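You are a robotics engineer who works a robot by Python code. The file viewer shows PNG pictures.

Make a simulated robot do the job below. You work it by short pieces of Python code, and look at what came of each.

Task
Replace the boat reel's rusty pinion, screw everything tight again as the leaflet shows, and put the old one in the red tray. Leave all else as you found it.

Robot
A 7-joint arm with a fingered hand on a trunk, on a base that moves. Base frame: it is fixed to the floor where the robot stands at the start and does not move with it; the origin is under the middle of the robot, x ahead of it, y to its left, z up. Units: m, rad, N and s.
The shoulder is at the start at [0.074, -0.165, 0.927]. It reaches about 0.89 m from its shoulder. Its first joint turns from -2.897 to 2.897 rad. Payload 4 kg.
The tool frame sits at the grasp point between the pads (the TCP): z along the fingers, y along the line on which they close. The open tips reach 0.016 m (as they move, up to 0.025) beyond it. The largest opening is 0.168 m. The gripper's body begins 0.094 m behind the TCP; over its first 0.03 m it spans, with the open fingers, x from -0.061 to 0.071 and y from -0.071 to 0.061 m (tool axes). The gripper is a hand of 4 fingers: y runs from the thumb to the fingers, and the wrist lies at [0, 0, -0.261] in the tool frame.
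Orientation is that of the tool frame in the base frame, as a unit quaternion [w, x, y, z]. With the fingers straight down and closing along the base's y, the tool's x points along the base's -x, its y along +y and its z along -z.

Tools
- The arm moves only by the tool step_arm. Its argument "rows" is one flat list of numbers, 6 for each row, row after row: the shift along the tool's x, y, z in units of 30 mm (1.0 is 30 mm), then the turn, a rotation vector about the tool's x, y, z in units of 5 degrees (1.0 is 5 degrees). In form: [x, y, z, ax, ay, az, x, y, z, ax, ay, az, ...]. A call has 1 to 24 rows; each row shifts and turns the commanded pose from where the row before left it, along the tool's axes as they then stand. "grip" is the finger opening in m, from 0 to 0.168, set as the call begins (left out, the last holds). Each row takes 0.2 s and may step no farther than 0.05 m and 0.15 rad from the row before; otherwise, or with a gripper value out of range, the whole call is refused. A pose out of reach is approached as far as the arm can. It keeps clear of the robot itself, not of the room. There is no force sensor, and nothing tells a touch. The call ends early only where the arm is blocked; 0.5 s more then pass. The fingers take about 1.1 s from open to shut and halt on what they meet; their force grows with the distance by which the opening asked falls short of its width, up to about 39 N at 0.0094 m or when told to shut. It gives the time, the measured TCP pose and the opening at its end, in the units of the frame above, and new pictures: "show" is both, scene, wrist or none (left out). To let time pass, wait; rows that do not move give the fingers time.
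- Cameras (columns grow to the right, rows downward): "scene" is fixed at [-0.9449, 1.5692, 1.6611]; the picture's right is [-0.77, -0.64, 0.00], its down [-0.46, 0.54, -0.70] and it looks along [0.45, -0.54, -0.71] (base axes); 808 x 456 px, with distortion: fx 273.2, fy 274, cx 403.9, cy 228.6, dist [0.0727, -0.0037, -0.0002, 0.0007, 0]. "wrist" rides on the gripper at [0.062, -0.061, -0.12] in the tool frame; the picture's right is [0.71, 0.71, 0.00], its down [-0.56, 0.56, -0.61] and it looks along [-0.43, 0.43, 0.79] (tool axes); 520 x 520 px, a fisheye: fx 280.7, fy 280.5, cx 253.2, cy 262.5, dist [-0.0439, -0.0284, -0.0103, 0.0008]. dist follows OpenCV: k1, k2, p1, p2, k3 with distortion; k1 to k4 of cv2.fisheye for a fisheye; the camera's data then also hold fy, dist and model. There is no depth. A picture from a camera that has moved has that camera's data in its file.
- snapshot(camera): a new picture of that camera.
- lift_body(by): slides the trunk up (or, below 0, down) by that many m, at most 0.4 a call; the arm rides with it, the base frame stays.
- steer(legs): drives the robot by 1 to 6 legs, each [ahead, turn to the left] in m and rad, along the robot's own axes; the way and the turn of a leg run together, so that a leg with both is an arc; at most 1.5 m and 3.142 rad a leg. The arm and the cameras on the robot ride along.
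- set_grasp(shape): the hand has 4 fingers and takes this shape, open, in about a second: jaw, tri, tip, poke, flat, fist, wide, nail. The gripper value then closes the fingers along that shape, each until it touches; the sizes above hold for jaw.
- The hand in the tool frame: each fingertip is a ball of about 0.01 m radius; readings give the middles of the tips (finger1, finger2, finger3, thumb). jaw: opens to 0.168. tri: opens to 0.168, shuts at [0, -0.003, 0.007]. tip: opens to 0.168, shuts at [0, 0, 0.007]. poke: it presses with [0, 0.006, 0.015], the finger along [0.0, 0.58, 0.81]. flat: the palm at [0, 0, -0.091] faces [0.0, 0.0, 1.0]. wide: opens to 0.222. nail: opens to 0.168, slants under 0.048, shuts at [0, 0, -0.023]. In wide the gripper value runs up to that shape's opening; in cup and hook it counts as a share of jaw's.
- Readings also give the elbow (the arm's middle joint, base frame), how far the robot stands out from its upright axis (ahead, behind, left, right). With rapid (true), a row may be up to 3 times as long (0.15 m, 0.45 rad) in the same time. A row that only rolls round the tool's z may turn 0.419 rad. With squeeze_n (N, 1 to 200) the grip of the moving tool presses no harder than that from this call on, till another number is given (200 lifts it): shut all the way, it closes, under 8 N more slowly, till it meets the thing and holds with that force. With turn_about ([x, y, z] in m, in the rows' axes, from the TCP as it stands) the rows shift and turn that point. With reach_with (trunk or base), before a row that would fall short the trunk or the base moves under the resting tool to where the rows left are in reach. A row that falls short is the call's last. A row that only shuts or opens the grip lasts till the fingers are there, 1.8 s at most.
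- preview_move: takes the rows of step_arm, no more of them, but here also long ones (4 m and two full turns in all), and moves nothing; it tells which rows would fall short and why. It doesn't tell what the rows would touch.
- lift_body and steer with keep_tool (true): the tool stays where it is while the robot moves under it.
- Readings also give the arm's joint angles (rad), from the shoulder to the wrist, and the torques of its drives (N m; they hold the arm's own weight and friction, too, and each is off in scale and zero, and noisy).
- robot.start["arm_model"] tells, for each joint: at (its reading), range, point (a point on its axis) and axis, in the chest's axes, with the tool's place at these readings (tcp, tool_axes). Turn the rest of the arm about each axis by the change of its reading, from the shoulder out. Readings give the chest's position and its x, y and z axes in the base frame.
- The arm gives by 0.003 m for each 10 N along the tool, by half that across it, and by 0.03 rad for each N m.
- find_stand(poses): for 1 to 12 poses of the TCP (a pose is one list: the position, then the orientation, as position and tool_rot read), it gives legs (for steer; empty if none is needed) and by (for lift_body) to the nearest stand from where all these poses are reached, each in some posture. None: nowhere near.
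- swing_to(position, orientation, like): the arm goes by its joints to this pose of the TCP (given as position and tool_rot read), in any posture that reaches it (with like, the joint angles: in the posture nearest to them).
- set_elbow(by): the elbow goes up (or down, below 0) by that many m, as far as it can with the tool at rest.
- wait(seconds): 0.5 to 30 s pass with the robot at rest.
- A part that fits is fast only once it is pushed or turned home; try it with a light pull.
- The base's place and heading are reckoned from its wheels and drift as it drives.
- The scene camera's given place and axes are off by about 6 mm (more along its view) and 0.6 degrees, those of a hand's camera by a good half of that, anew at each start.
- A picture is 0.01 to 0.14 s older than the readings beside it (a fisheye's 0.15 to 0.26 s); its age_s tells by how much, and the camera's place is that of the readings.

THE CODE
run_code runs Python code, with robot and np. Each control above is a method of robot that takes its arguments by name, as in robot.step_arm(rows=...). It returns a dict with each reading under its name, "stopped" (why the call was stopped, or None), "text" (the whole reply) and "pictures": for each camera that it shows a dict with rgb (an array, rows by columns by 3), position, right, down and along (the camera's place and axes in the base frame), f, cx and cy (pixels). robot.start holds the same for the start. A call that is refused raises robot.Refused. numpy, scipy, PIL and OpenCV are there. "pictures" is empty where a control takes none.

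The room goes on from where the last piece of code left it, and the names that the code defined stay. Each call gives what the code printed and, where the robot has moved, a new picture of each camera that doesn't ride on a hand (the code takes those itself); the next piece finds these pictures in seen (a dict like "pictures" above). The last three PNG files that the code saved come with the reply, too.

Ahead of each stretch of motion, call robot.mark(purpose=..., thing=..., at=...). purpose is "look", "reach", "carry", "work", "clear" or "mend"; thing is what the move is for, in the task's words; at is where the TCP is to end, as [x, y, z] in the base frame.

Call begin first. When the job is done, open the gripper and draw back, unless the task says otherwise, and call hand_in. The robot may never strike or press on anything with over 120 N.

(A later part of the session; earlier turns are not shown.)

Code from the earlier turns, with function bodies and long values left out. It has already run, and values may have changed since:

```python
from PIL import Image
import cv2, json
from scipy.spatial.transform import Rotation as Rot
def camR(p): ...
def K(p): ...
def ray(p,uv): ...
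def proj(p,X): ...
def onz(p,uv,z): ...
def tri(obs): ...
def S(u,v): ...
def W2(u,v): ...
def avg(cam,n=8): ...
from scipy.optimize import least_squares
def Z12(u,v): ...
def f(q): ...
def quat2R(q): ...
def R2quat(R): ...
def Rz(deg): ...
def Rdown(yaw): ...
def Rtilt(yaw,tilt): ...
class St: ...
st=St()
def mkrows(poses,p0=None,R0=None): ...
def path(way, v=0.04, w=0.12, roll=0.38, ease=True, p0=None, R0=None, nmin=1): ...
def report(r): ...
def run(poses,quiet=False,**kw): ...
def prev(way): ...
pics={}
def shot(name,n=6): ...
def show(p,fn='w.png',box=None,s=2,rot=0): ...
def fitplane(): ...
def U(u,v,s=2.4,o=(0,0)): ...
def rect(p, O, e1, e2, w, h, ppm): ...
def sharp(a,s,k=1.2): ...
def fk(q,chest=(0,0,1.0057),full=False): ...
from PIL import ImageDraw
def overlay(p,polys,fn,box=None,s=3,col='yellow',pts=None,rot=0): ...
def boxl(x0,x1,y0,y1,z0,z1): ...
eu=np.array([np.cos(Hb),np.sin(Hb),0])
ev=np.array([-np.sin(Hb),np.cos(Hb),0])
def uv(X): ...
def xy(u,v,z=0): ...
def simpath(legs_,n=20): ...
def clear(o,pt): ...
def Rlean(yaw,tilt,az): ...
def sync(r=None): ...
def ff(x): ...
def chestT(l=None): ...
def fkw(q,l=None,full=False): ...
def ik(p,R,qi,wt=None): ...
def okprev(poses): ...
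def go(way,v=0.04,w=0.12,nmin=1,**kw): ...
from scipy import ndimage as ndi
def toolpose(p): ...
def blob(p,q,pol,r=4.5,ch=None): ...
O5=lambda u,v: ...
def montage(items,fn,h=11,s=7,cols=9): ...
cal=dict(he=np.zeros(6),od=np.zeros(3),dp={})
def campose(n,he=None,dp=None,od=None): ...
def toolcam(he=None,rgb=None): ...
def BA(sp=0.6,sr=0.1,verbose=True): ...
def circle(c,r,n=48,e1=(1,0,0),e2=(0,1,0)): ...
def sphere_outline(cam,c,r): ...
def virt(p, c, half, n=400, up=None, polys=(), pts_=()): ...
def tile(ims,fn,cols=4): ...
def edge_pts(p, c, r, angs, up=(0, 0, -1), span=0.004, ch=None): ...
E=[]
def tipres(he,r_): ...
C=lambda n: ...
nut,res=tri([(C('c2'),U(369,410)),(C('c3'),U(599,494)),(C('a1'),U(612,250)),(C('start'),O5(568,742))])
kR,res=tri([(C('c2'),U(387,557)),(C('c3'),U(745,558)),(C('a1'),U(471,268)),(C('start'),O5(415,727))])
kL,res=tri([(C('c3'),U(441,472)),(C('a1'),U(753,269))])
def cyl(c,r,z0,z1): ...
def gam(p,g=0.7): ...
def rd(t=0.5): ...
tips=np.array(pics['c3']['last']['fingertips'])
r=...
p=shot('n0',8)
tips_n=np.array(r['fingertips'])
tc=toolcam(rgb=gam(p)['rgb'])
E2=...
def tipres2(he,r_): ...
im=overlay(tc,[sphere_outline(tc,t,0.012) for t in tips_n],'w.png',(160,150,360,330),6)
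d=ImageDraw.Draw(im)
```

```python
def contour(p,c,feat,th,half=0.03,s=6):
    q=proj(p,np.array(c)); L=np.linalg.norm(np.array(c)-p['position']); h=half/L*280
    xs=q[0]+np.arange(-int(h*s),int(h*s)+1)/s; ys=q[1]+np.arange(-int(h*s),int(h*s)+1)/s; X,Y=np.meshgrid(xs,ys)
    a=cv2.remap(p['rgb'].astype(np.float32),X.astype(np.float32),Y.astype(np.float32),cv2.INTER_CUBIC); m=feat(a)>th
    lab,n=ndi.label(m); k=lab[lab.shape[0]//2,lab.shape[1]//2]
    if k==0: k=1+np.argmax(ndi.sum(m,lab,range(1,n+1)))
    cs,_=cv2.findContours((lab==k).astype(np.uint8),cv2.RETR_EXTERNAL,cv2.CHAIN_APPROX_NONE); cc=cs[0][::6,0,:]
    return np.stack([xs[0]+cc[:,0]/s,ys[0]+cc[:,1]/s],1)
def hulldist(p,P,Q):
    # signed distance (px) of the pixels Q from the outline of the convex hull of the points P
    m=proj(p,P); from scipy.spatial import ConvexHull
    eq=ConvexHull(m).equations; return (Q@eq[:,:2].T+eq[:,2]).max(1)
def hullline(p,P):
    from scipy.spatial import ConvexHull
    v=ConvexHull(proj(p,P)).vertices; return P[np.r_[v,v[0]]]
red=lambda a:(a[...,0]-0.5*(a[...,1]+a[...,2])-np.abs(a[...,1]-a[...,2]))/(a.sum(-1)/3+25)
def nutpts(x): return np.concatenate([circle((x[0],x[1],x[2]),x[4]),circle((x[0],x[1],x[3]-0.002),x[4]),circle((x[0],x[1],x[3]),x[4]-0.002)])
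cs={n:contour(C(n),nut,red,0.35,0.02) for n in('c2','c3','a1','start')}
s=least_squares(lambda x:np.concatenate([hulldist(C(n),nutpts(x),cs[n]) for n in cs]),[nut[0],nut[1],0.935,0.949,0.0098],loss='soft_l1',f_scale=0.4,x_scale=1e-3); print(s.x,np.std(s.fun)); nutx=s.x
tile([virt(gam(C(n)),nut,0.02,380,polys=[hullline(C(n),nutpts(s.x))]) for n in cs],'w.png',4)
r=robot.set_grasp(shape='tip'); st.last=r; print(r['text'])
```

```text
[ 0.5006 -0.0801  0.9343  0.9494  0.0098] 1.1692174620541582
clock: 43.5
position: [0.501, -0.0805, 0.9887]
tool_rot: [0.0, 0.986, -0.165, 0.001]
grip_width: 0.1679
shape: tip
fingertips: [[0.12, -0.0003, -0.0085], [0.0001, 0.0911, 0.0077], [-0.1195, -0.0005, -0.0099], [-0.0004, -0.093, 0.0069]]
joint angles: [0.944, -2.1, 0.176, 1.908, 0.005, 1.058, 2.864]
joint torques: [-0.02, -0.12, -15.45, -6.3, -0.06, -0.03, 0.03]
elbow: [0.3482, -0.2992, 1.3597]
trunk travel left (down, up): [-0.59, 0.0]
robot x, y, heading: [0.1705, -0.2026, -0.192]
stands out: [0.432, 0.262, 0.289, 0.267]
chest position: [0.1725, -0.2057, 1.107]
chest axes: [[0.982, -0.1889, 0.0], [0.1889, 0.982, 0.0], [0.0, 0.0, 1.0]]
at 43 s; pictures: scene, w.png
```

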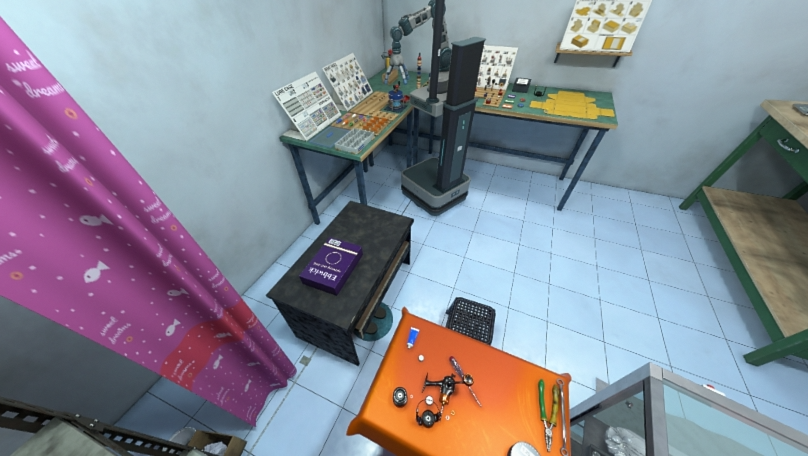

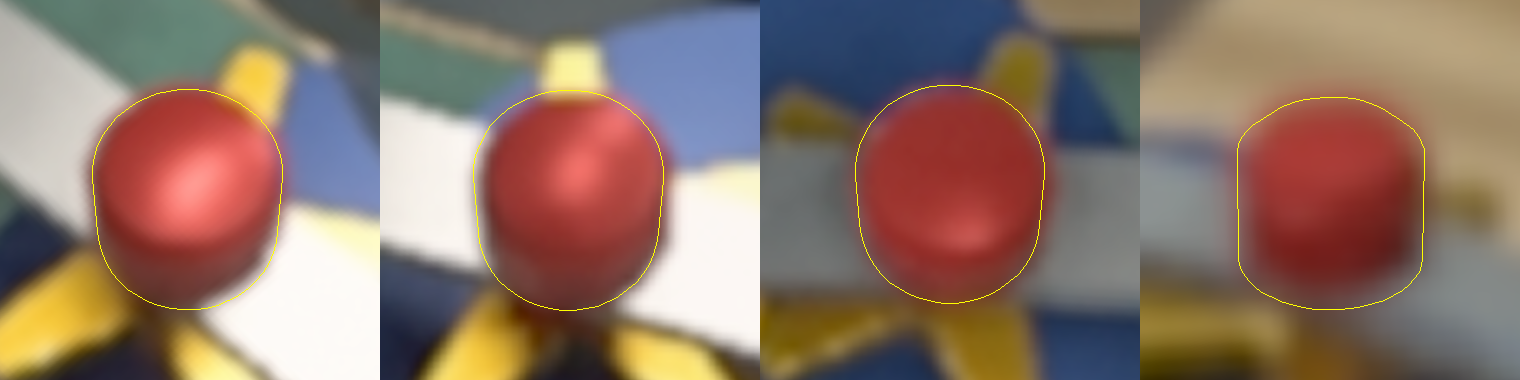

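```python
SH=np.array([0.5005,-0.0801])
def P3(xy_,z): return np.array([xy_[0],xy_[1],z])
def hold(n=1,**kw): return run([(st.p.copy(),st.R.copy())]*n,**kw)
def ft(r=None):
    r=r or st.last; f=np.array(r['fingertips']); print('  tips mm',np.round(f*1000,1).tolist(),'q7',r['joint angles'][6],'tq',r['joint torques'])
r=go([(P3(SH,0.980),Rdown(-126))],grip=0.036); ft()
r=go([(P3(SH,0.9520),Rdown(-126))],v=0.008); ft()
p=shot('n1',6)
def handview(n,box=(130,130,390,370),s=5.5,polys=(),wpolys=(),fn='w.png'):
    c=gam(C(n)); T=np.array(pics[n]['last']['fingertips'])@c['Rt'].T+c['tcp']
    return overlay(c,[sphere_outline(c,t,0.01) for t in T]+[np.array(P)@c['Rt'].T+c['tcp'] for P in polys]+list(wpolys),fn,box,s)
handview('n1',wpolys=[hullline(C('n1'),nutpts(nutx))]); print(C('n1')['tcp'])
```

```text
t 46.2 pos [0.5005, -0.0804, 0.9816] err mm [ 0.  -0.3  1.6] rot err deg [0.1  0.05 0.1 ] grip 0.0356 stopped None
  tips mm [[123.4, 0.0, -12.5], [-0.4, 26.2, 8.0], [-124.2, -0.7, -13.5], [-0.5, -26.8, 6.9]] q7 1.627 tq [-0.35, -0.31, -14.03, -5.78, -0.01, -0.02, 0.01]
t 47.7 pos [0.4998, -0.0799, 0.9517] err mm [-0.7  0.2 -0.3] rot err deg [0.1  0.05 0.  ] grip 0.0355 stopped None
  tips mm [[123.4, 0.0, -12.5], [-0.4, 26.2, 8.0], [-124.2, -0.7, -13.5], [-0.5, -28.6, 6.7]] q7 1.63 tq [-0.07, 0.28, -13.99, -5.73, -0.11, -0.08, 0.02]
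[ 0.4999 -0.0811  0.952 ]
at 48 s; pictures: scene, w.png
```

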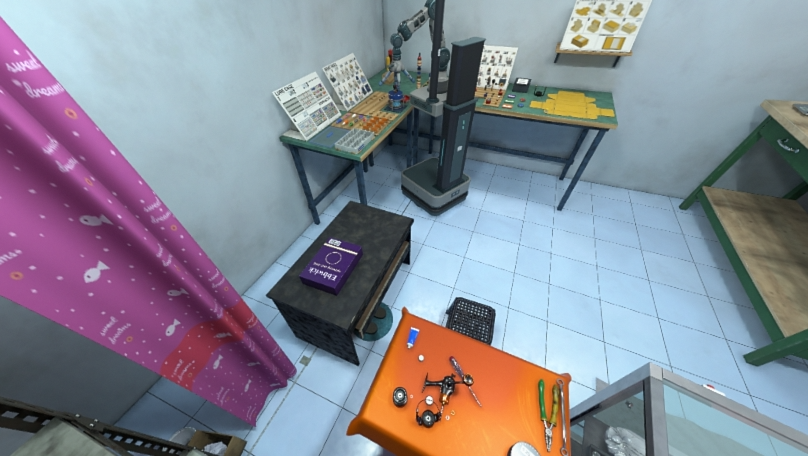

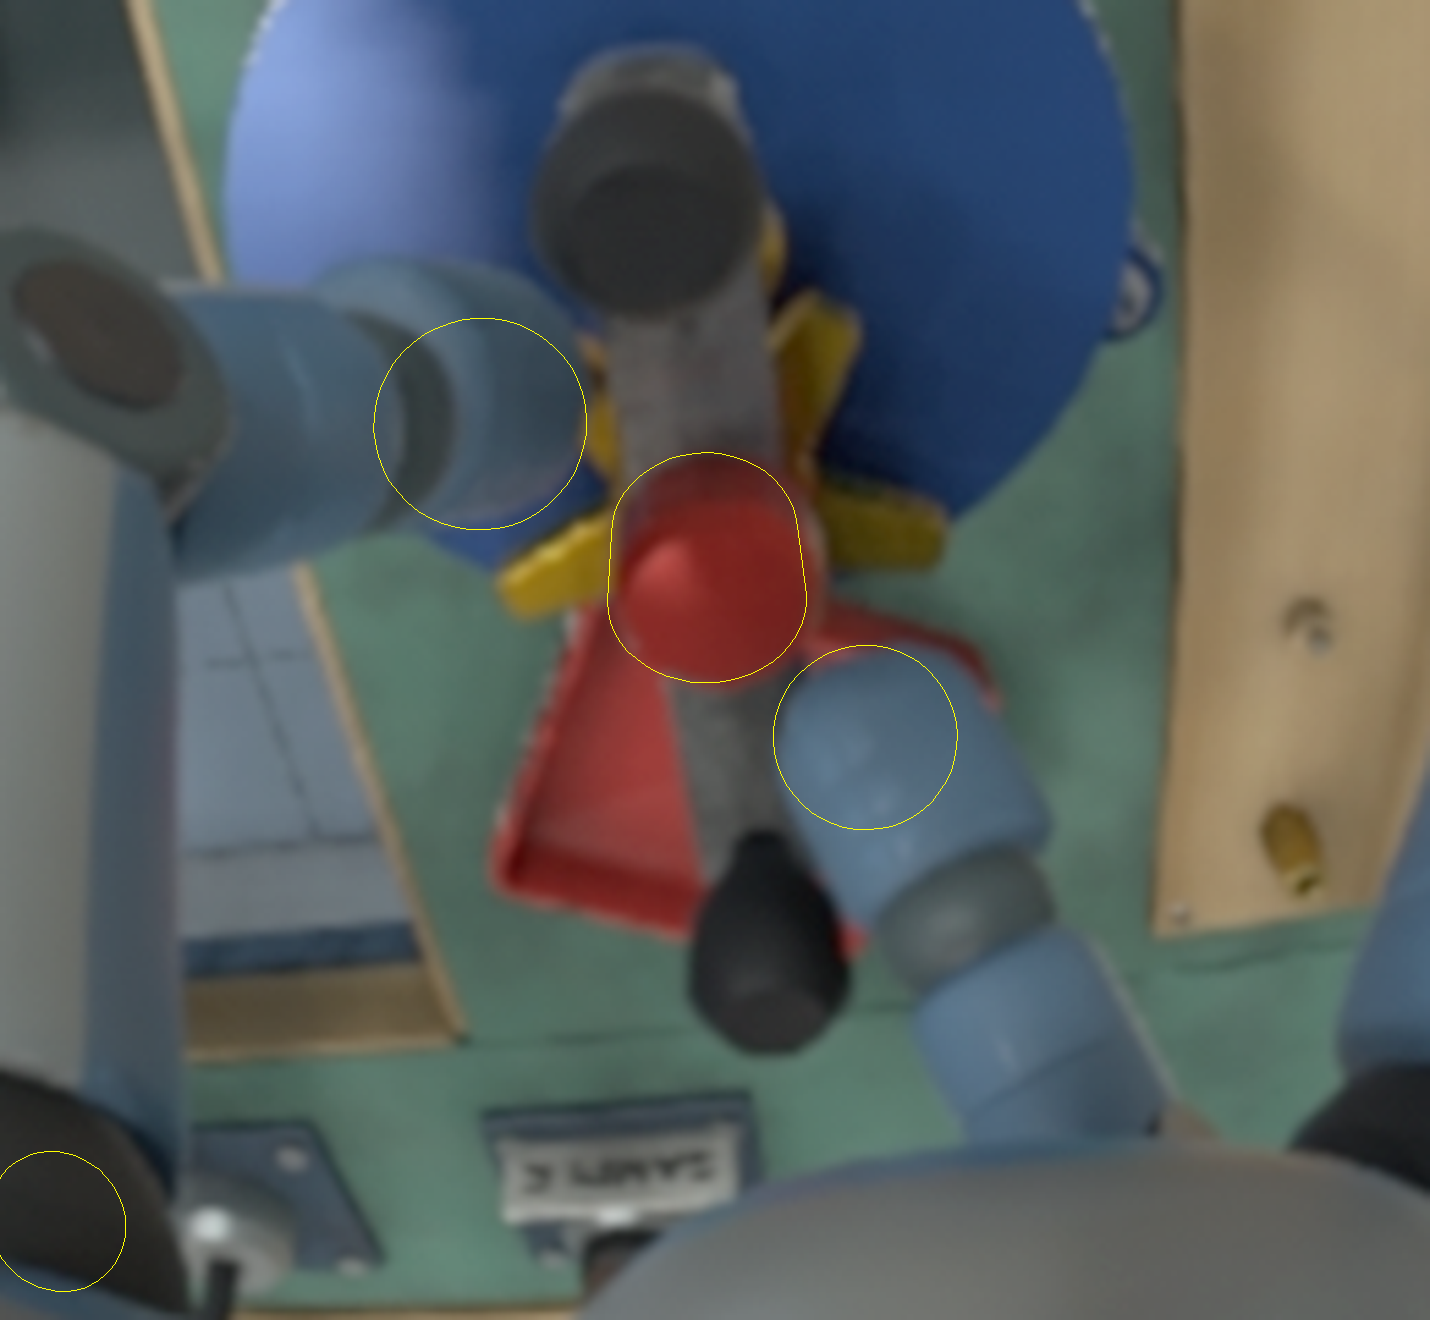

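```python
def yaw_of(R): return np.degrees(np.arctan2(-R[1,0],-R[0,0]))
def roll(dyaw,dz=0.0,w=0.25,about=None,ease=True):
    n=max(1,int(np.ceil(abs(np.radians(dyaw))/w+(0.9 if ease else 0)))); wts=np.ones(n)
    if ease and n>2: wts[0]=0.55; wts[-1]=0.55
    ss=np.cumsum(wts)/wts.sum(); c=st.p if about is None else np.array([about[0],about[1],st.p[2]])
    return [(c+Rz(dyaw*s)@(st.p-c)+[0,0,dz*s],Rz(dyaw*s)@st.R) for s in ss]
robot.mark(purpose='work',thing='unscrew the red crank nut',at=[0.5005,-0.0801,0.952])
r=hold(grip=0.0,squeeze_n=30); ft()
p=shot('n2',4)
r=run(roll(105,w=0.2)); ft()
p=shot('n3',4)
tile([handview('n2',s=2.8,wpolys=[hullline(C('n2'),nutpts(nutx))]),handview('n3',s=2.8,wpolys=[hullline(C('n3'),nutpts(nutx))])],'w.png',2)
```

```text
t 49.5 pos [0.4995, -0.0784, 0.9515] err mm [-1.   1.7 -0.5] rot err deg [ 0.15 -0.05  0.92] grip 0.0221 stopped None
  tips mm [[113.9, 0.5, -2.8], [0.1, 22.0, 6.9], [-112.7, -0.6, -3.7], [-0.3, -15.4, 6.0]] q7 1.613 tq [1.62, 1.5, -15.3, -5.12, 0.96, 0.44, 0.5]
t 52.2 pos [0.5047, -0.0839, 0.9499] err mm [ 4.2 -3.8 -2.1] rot err deg [ 0.   0.  -0.2] grip 0.0226 stopped None
  tips mm [[96.8, 0.3, 4.7], [-0.9, 17.9, 3.8], [-97.0, -0.2, 5.7], [-0.3, -13.6, 4.3]] q7 -0.185 tq [-2.27, -4.61, -15.31, -6.71, -2.37, 0.15, -0.07]
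at 52 s; pictures: scene, w.png
```

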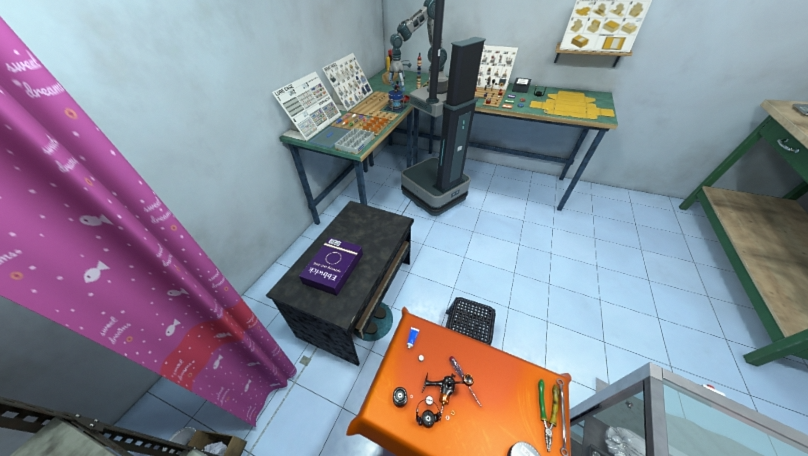

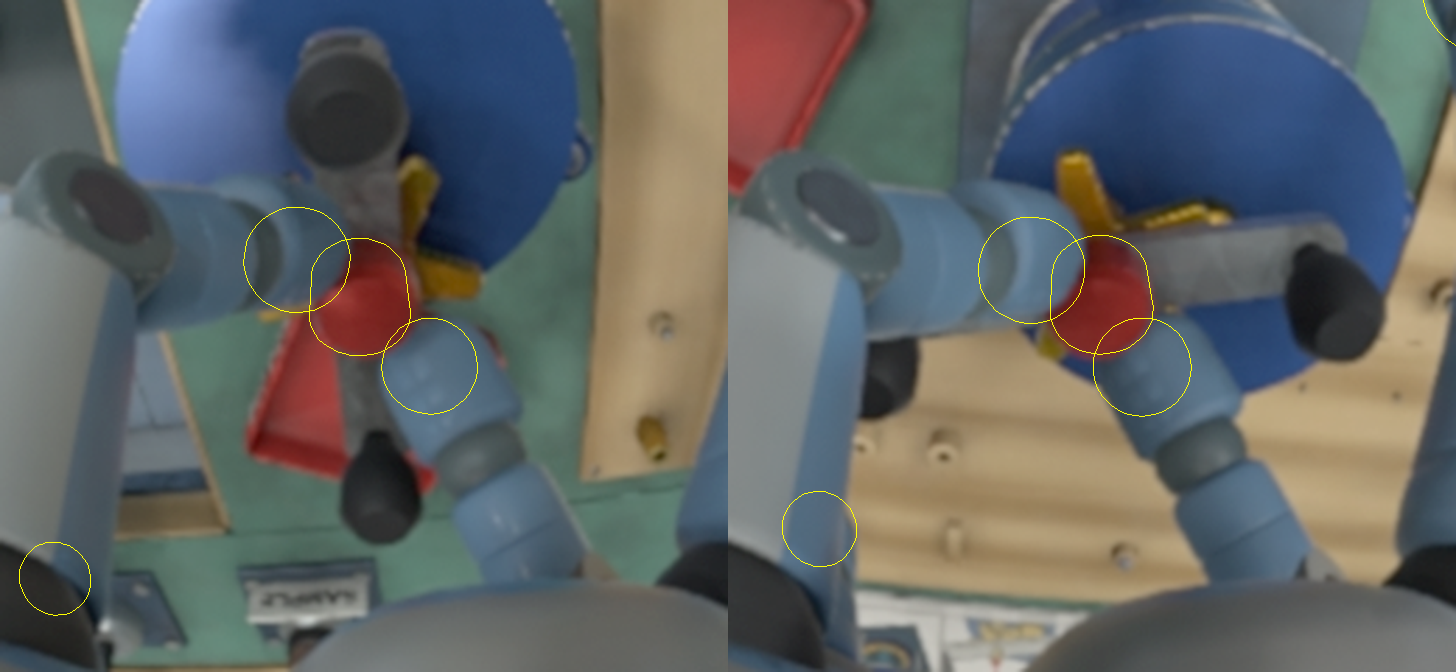

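```python
r=rd(); report(r); ft()
r=hold(grip=0.032); ft()
r=rd(); report(r); ft()
p=shot('n4',6); print(C('n4')['tcp'])
handview('n4',wpolys=[hullline(C('n4'),nutpts(nutx))])
```

```text
t 52.8 pos [0.5047, -0.0839, 0.9499] err mm [ 4.2 -3.8 -2.1] rot err deg [ 0.09 -0.13 -0.32] grip 0.0226 stopped None
  tips mm [[96.8, 0.3, 4.7], [-0.9, 17.9, 3.8], [-97.0, -0.2, 5.7], [-0.3, -13.6, 4.3]] q7 -0.185 tq [-3.24, -4.18, -15.1, -6.57, -2.39, 0.21, -0.02]
t 53.9 pos [0.5004, -0.0796, 0.9515] err mm [-0.1  0.5 -0.5] rot err deg [ 0.23 -0.04  0.02] grip 0.0283 stopped None
  tips mm [[96.8, 0.3, 4.7], [-0.5, 21.0, 5.1], [-97.0, -0.2, 5.7], [1.3, -18.0, 4.3]] q7 -0.18 tq [0.26, 0.29, -12.36, -5.76, -0.15, 0.03, 0.03]
t 54.4 pos [0.5006, -0.0798, 0.9515] err mm [ 0.1  0.3 -0.5] rot err deg [0.13 0.09 0.02] grip 0.0278 stopped None
  tips mm [[96.8, 0.3, 4.7], [-0.5, 21.0, 5.1], [-97.0, -0.2, 5.7], [1.3, -18.0, 4.3]] q7 -0.18 tq [0.47, 0.17, -12.9, -5.44, -0.03, 0.03, 0.0]
[ 0.4998 -0.08    0.9533]
at 54 s; pictures: scene, w.png
```

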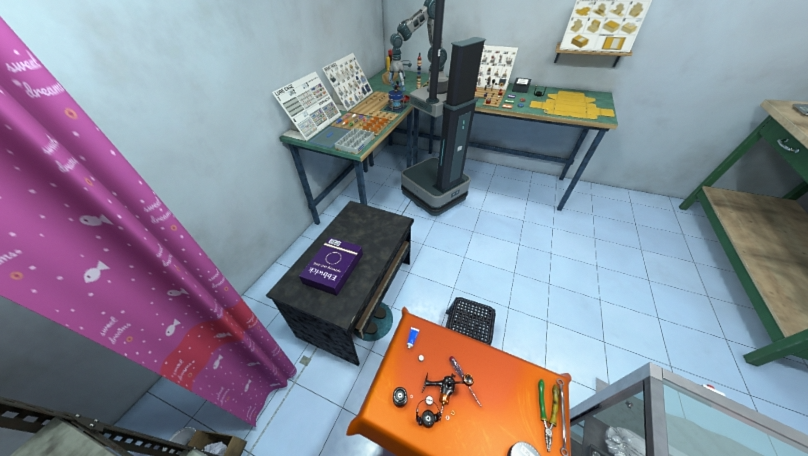

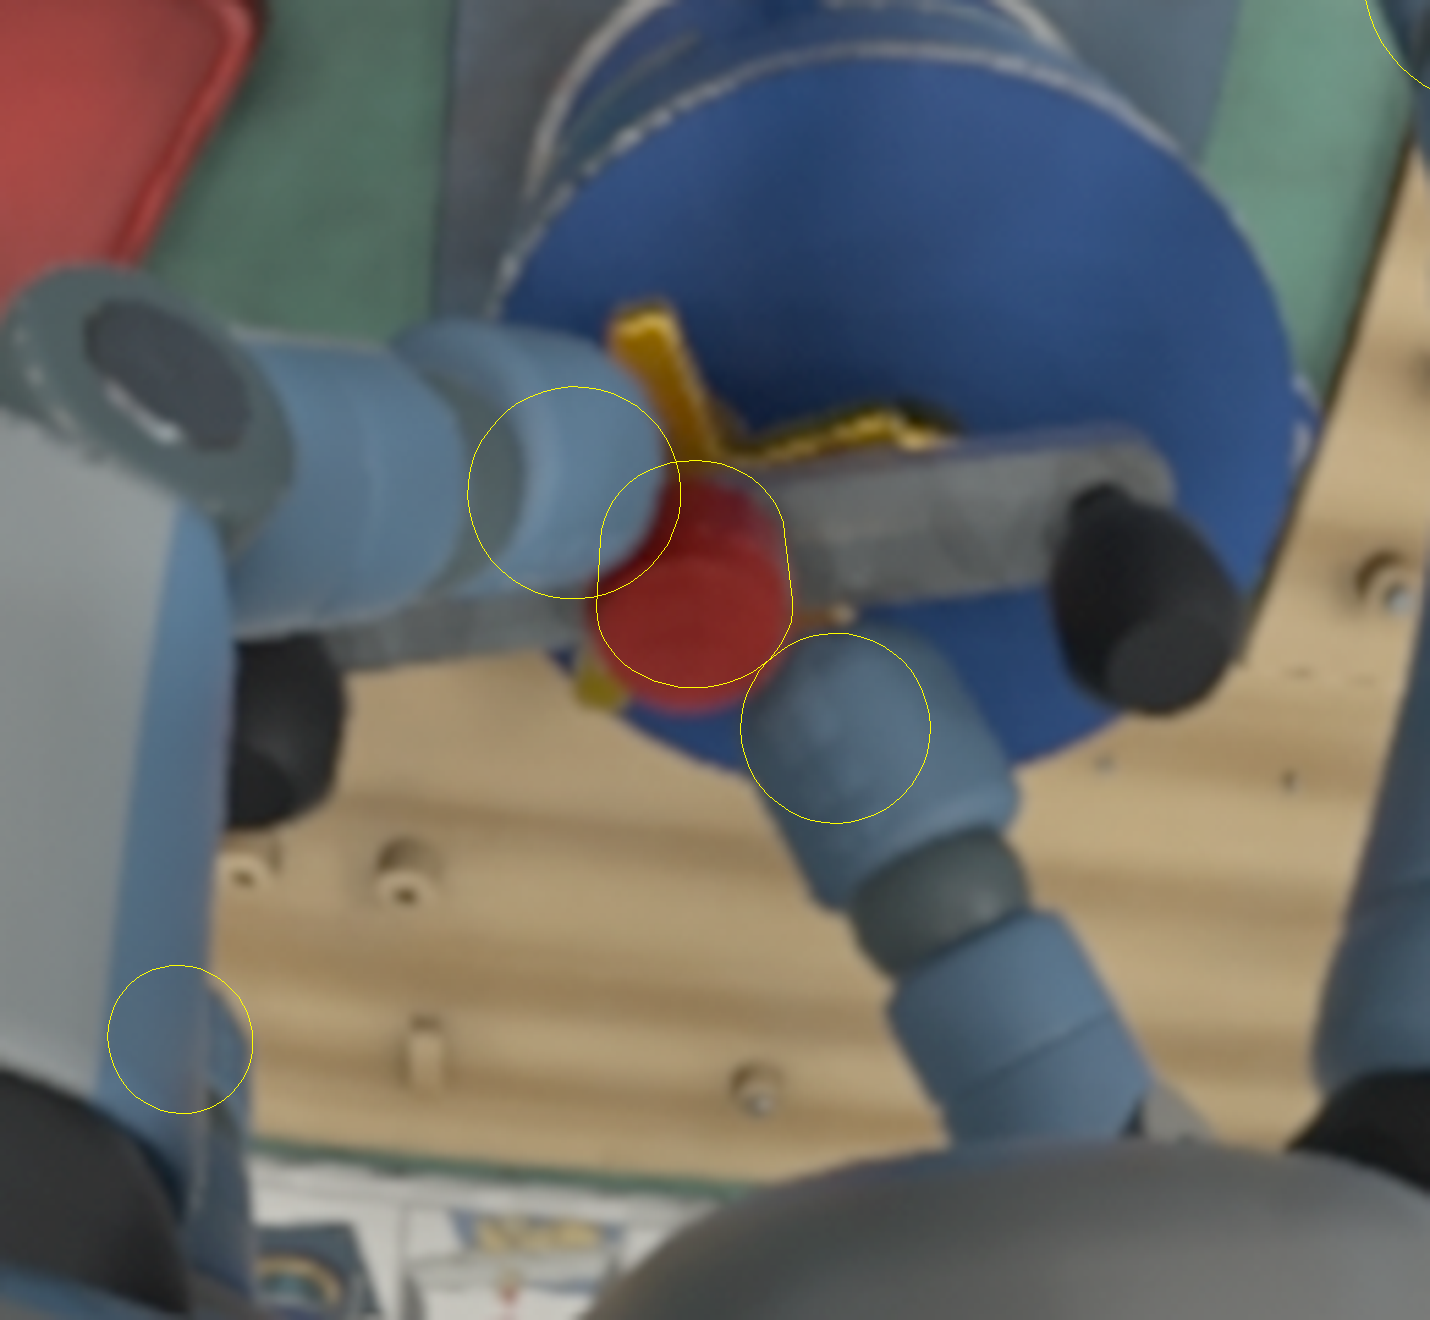

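```python
r=hold(grip=0.040); ft()
r=run(roll(-105,w=0.35)); ft()
p=shot('n5',6); print(C('n5')['tcp'])
def crop(n,box,s): 
    return Image.fromarray(gam(pics[n])['rgb']).crop(box).resize((int((box[2]-box[0])*s),int((box[3]-box[1])*s)),Image.LANCZOS)
tile([crop('n1',(200,130,330,340),5.5),crop('n5',(200,130,330,340),5.5)],'w.png',2)
for n in pics:
    p=pics[n]; l=p['last']; tp,Rt=toolpose(p)
    if 'cmd' in p: print(n,'cam-read',np.round((tp-l['position'])*1000,1),'cam-cmd',np.round((tp-p['cmd'][0])*1000,1),'fk-read',np.round((fkw(l['joint angles'],l)[0]-l['position'])*1000,1),'rot cam-read',np.round(np.degrees(Rot.from_matrix(Rt@quat2R(l['tool_rot']).T).as_rotvec()),2),'dp',np.round(cal['dp'].get(n,np.zeros(6))[:3],1))
```

```text
t 55.4 pos [0.5006, -0.0799, 0.9515] err mm [ 0.1  0.2 -0.5] rot err deg [0.13 0.09 0.02] grip 0.0403 stopped None
  tips mm [[123.1, 0.2, -12.4], [0.2, 28.9, 5.6], [-123.3, -0.6, -10.6], [0.1, -28.7, 5.5]] q7 -0.18 tq [0.06, -0.02, -12.86, -5.56, -0.08, 0.03, -0.02]
t 57.2 pos [0.5007, -0.0799, 0.9511] err mm [ 0.2  0.2 -0.9] rot err deg [-0.    0.26 -0.15] grip 0.0403 stopped None
  tips mm [[123.9, -0.1, -11.4], [0.2, 28.9, 5.6], [-123.5, 0.4, -12.5], [0.1, -28.7, 5.5]] q7 1.628 tq [0.71, 0.65, -14.36, -5.65, -0.18, -0.08, -0.03]
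[ 0.4997 -0.0825  0.9513]
a1 cam-read [ 0.2 -2.5 -0.8] cam-cmd [ 1.6 -3.3 -0. ] fk-read [ 0.2 -0.6 -0.8] rot cam-read [-0.05 -0.1  -0.  ] dp [-1.5  0.3 -0.1]
l1 cam-read [ 0.3  0.9 -0.7] cam-cmd [ 0.   0.6 -0.7] fk-read [ 0.4  1.5 -0.6] rot cam-read [-0.01  0.06 -0.12] dp [0. 0. 0.]
l2 cam-read [-1.2  0.2 -0.7] cam-cmd [-0.  -1.7 -1.2] fk-read [-1.1 -0.9  0.8] rot cam-read [ 0.09 -0.    0.  ] dp [0. 0. 0.]
b1 cam-read [0.8 0.2 0.7] cam-cmd [82.6 27.  25.7] fk-read [2.2 0.  1. ] rot cam-read [-0.   -0.2   0.09] dp [ 1.  -0.5  0.5]
c0 cam-read [0.1 1.  0.5] cam-cmd [0.1 1.  0.5] fk-read [ 0.   0.8 -0.4] rot cam-read [0.   0.03 0.06] dp [-1.1  0.8 -0.2]
c1 cam-read [ 0.1  0.2 -0.3] cam-cmd [-1.1  0.5 -0.4] fk-read [ 1.1 -0.9  0.6] rot cam-read [ 0.12  0.05 -0.09] dp [ 1.1 -0.   0.4]
c2 cam-read [ 0.3 -0.6  1.1] cam-cmd [ 0.6 -0.8  1. ] fk-read [ 0.2 -0.5  0.5] rot cam-read [ 0.06 -0.02 -0.08] dp [-0.3 -0.7 -0.3]
c3 cam-read [-0.  -1.1  0.3] cam-cmd [-1.5 -0.8 -0.4] fk-read [ 0.7 -0.   1. ] rot cam-read [ 0.02 -0.07  0.16] dp [ 0.3 -0.  -0.2]
n0 cam-read [-1.  -0.5  0.8] cam-cmd [-0.3 -0.8 -0.6] fk-read [-0.5 -0.9  0.3] rot cam-read [-0.05  0.04  0.08] dp [0. 0. 0.]
n1 cam-read [ 0.1 -1.2  0.3] cam-cmd [-0.6 -1.   0. ] fk-read [ 0.1 -0.4  0.9] rot cam-read [-0.02 -0.09 -0.13] dp [0. 0. 0.]
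n2 cam-read [ 0.2 -1.5 -0.6] cam-cmd [-0.8  0.2 -1.1] fk-read [ 0.2 -0.8  0.2] rot cam-read [-0.05 -0.2   0.08] dp [0. 0. 0.]
n3 cam-read [-1.8  1.  -0.3] cam-cmd [ 2.4 -2.8 -2.4] fk-read [-0.3  1.4  0.4] rot cam-read [ 0.07 -0.05 -0.16] dp [0. 0. 0.]
n4 cam-read [-0.8 -0.2  1.8] cam-cmd [-0.7  0.1  1.3] fk-read [-0.4  0.2 -0.3] rot cam-read [-0.04 -0.04 -0.04] dp [0. 0. 0.]
n5 cam-read [-1.  -2.6  0.2] cam-cmd [-0.8 -2.4 -0.7] fk-read [-0.1 -1.   0.8] rot cam-read [-0.24 -0.08 -0.11] dp [0. 0. 0.]
at 57 s; pictures: scene, w.png
```

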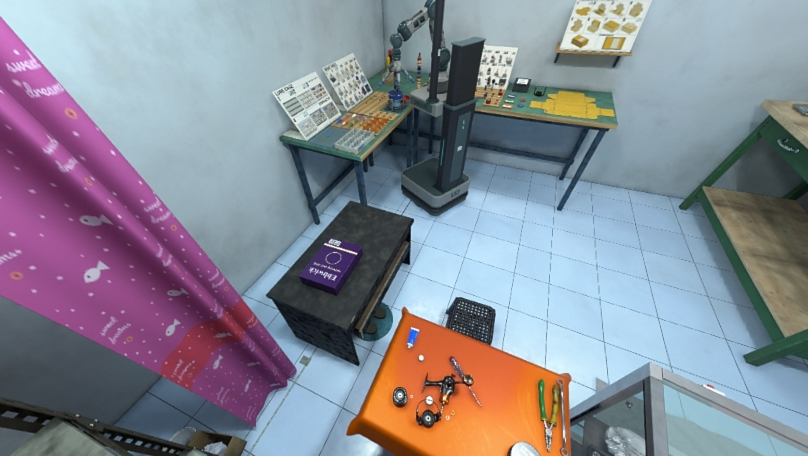

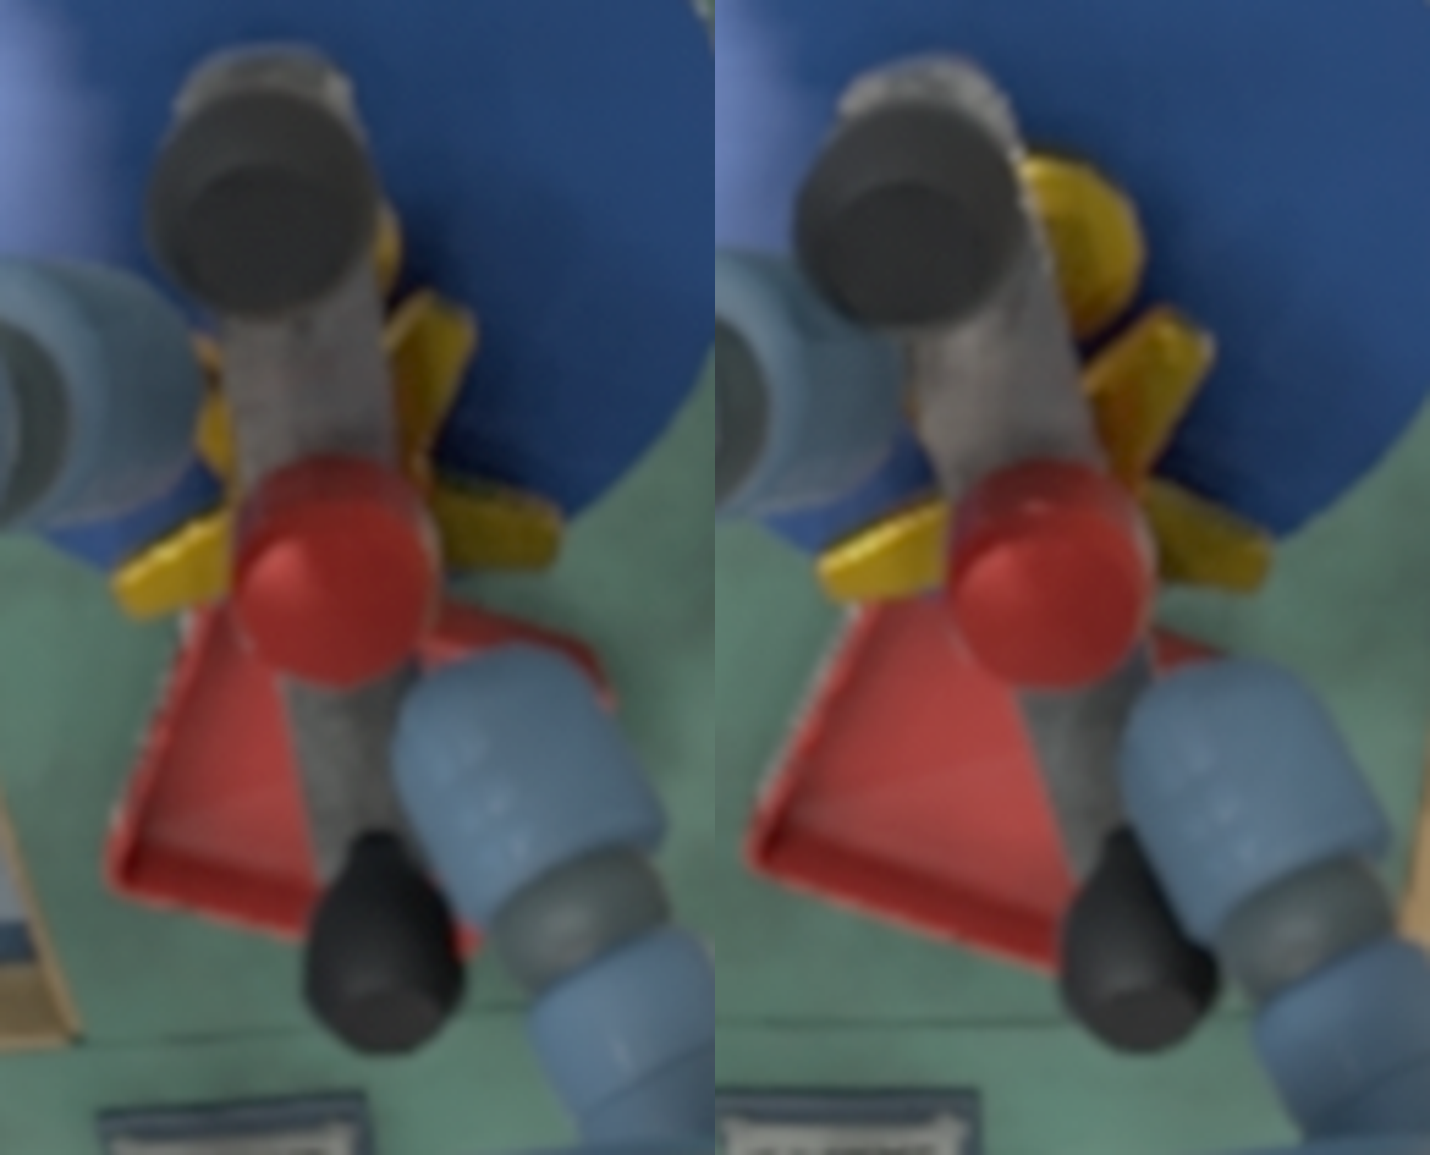

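```python
def shot(name,n=6,settle=0.5):
    if settle: rd(settle)
    p=avg('wrist',n); p['cmd']=(st.p.copy(),st.R.copy()); p['last']={k:v for k,v in st.last.items() if k not in('pictures','text')}
    tp,Rt=toolpose(p); l=p['last']
    p['tp']=(0.35*tp+0.65*np.array(l['position']),Rot.from_matrix(np.array([Rt,quat2R(l['tool_rot'])])).mean().as_matrix())
    pics[name]=p; cal['dp'].pop(name,None); return p
print(robot.snapshot(camera='wrist')['text'], robot.snapshot(camera='wrist')['taken'])
p=shot('n5',6); report(st.last)
def topview(n,c,half,z,px=700,polys=(),g=0.7):
    p=gam(C(n),g); O=P3(c,z)+half*eu+half*ev
    im=Image.fromarray(rect(p,O,-ev,-eu,2*half,2*half,px/2/half)); d=ImageDraw.Draw(im)
    for P in polys:
        P=np.array(P); o=p['position']; Q=o+(P-o)*((z-o[2])/(P[:,2]-o[2]))[:,None]
        d.line([((q-O)@-ev*px/2/half-.5,(q-O)@-eu*px/2/half-.5) for q in Q],fill='yellow')
    d.text((3,3),n,fill='white'); return im
PP=[circle(kR,0.0087),circle(kL,0.0087),hullline(C('n5'),nutpts(nutx))]
tile([topview(n,SH,0.06,0.953,480,PP[:2]) for n in('c3','n1','n2','n3','n4','n5')],'w.png',3)
tile([crop('n1',(200,130,330,340),5.5),crop('n5',(200,130,330,340),5.5)],'w2.png',2)
```

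```text
taken 
t 57.7 pos [0.5009, -0.0801, 0.9511] err mm [ 0.4  0.  -0.9] rot err deg [-0.    0.26  0.  ] grip 0.0403 stopped None
at 58 s; pictures: scene, w.png, w2.png
```

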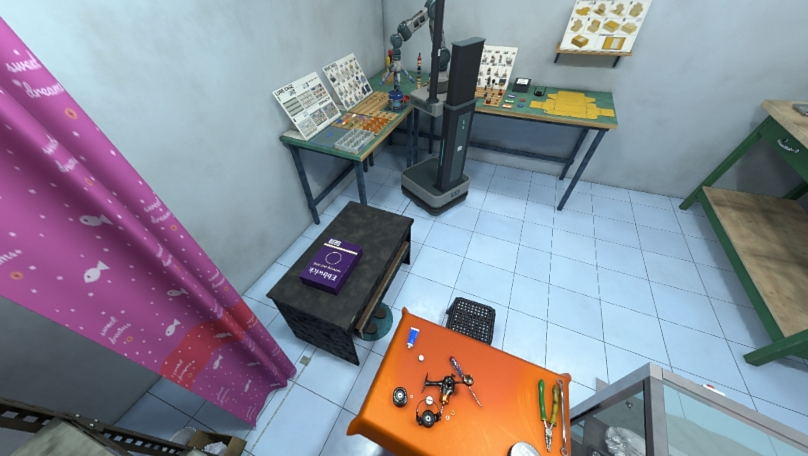

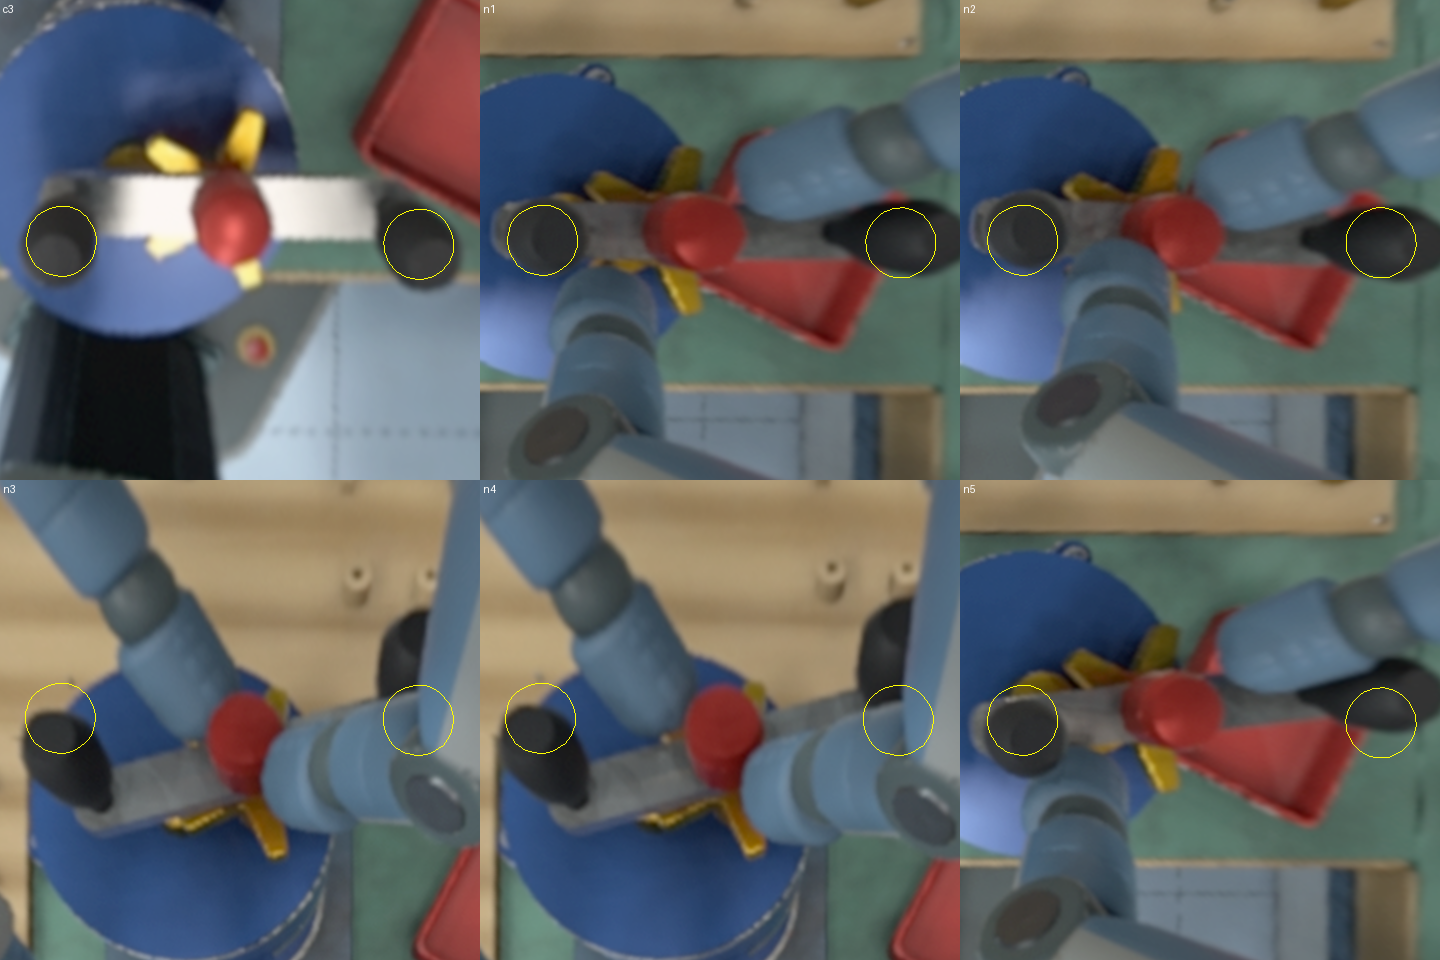

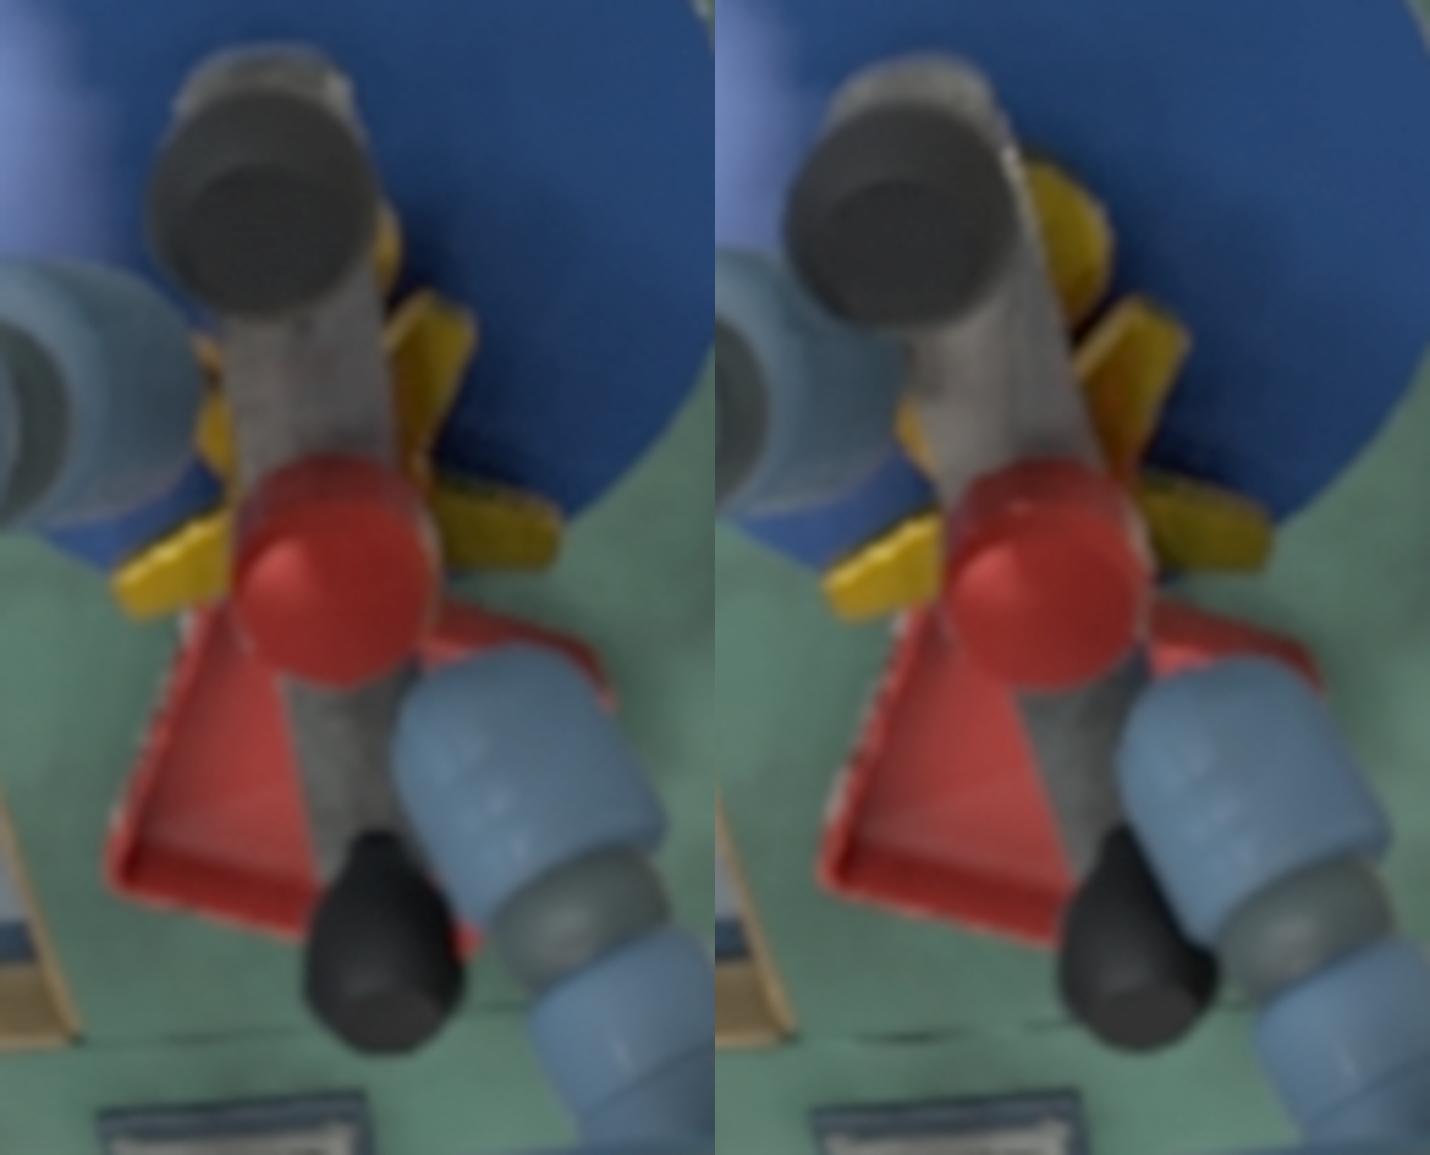

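```python
def fingermask(c,T,Q,pad=0.0):
    # True where pixel Q is hidden by a finger (T: tips in the tool frame)
    d=ray(c,Q)@c['Rt']; o=(c['position']-c['tcp'])@c['Rt']; hid=np.zeros(len(Q),bool)
    for t in T:
        rad=np.r_[t[:2]/np.linalg.norm(t[:2]),0]; kn=rad*max(0.062,np.linalg.norm(t[:2])*0.8)+[0,0,-0.035]
        for u in np.linspace(0,1,8):
            x=t+(kn-t)*u; hid|=np.linalg.norm(np.cross(d,x-o),axis=1)<(0.0108 if u==0 else 0.0135)+pad
    return hid
def find_edges(c,line,span=3.0,step=1.5,minc=14):
    m=proj(c,line); seg=np.r_[0,np.cumsum(np.linalg.norm(np.diff(m,axis=0),axis=1))]; ss=np.arange(0,seg[-1],step)
    at=lambda s:np.stack([np.interp(s,seg,m[:,0]),np.interp(s,seg,m[:,1])],1)
    q=at(ss); t=at(ss+1)-at(ss-1); t/=np.linalg.norm(t,axis=1)[:,None]+1e-9; nn=np.stack([t[:,1],-t[:,0]],1)
    k=np.linspace(-span,span,int(span*16)+1); X=q[:,None,:]+k[None,:,None]*nn[:,None,:]
    v=cv2.remap(c['rgb'].astype(np.float32),X[...,0].astype(np.float32),X[...,1].astype(np.float32),cv2.INTER_CUBIC)
    g=np.linalg.norm(ndi.gaussian_filter1d(v,4,axis=1,order=1,mode='nearest'),axis=2)*8; i=g.argmax(1); ok=(i>2)&(i<len(k)-3)&(g.max(1)>minc/3)
    return (q+k[i][:,None]*nn)[ok]
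def fit(names,model,x0,free,span=3.0,it=3,mask=True,keep=None,prior=None,fn=None,half=0.02):
    # model(x) -> list of point sets, each with a convex outline
    x=np.array(x0,float); free=list(free); cams={n:(C(n) if isinstance(n,str) else n) for n in names}
    for k in range(it):
        Q={}
        for n,c in cams.items():
            for j,P in enumerate(model(x)):
                q=find_edges(c,hullline(c,P),span if k==0 else min(span,2.0))
                if len(q)>1 and mask: q=q[~fingermask(c,np.array(pics[n]['last']['fingertips']),q,0.0005)]
                if len(q)>1 and keep: q=q[keep(n,j,c,q,x)]
                Q[n,j]=q
        def f(y):
            z=x.copy(); z[free]=y; M=model(z); o=[hulldist(cams[n],M[j],q) for (n,j),q in Q.items() if len(q)]
            if prior is not None: o.append((y-np.array(x0)[free])/np.array(prior))
            return np.concatenate(o)
        s=least_squares(f,x[free],loss='cauchy',f_scale=0.4,x_scale=1e-3,diff_step=None); x[free]=s.x
    ims=[]
    for n,c in cams.items():
        M=model(x); cc=np.concatenate(M).mean(0); qs=np.concatenate([q for (m,j),q in Q.items() if m==n]); L=np.linalg.norm(cc-c['position'])
        im=virt(gam(c),cc,half,460,polys=[hullline(c,P) for P in M]); ims.append(im)
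    if fn: tile(ims,fn,3)
    fit.ims=ims; fit.rms=np.median(np.abs(s.fun)); return x
def nutm(x): return [np.concatenate([circle((x[0],x[1],x[2]),x[4]),circle((x[0],x[1],x[3]-0.0015),x[4]),circle((x[0],x[1],x[3]),x[4]-0.0012)])]
nx=np.array([0.5005,-0.0801,0.9355,0.949,0.0097]); ims=[]
for n in('c2','c3','n1','n4','n5'):
    x=fit([n],nutm,nx,[0,1],span=5); c=C(n); print(n,x[:2],'in tool',np.round((P3(x,0.945)-c['tcp'])@c['Rt']*1000,1),'tcp',c['tcp'],pics[n]['last']['position'],round(fit.rms,2)); ims+=fit.ims
tile(ims,'w.png',3)
```

```text
c2 [ 0.5014 -0.0802] in tool [-31.7 -67.2  55.7] tcp [ 0.5753 -0.0866  1.0007] [0.5753, -0.0852, 0.9999] 0.23
c3 [ 0.5005 -0.0793] in tool [-4.8 -1.7 49.4] tcp [ 0.5047 -0.0818  0.9944] [0.5045, -0.0807, 0.9943] 0.4
n1 [ 0.5011 -0.0795] in tool [ 2. -0.  7.] tcp [ 0.4999 -0.0811  0.952 ] [0.4998, -0.0799, 0.9517] 0.46
n4 [ 0.5034 -0.0789] in tool [-3.   2.4  8.3] tcp [ 0.4998 -0.08    0.9533] [0.5006, -0.0798, 0.9515] 0.57
n5 [ 0.5013 -0.0791] in tool [ 1.4 -0.3  6.4] tcp [ 0.5007 -0.0804  0.9514] [0.5009, -0.0801, 0.9511] 0.51
at 58 s; pictures: w.png
```

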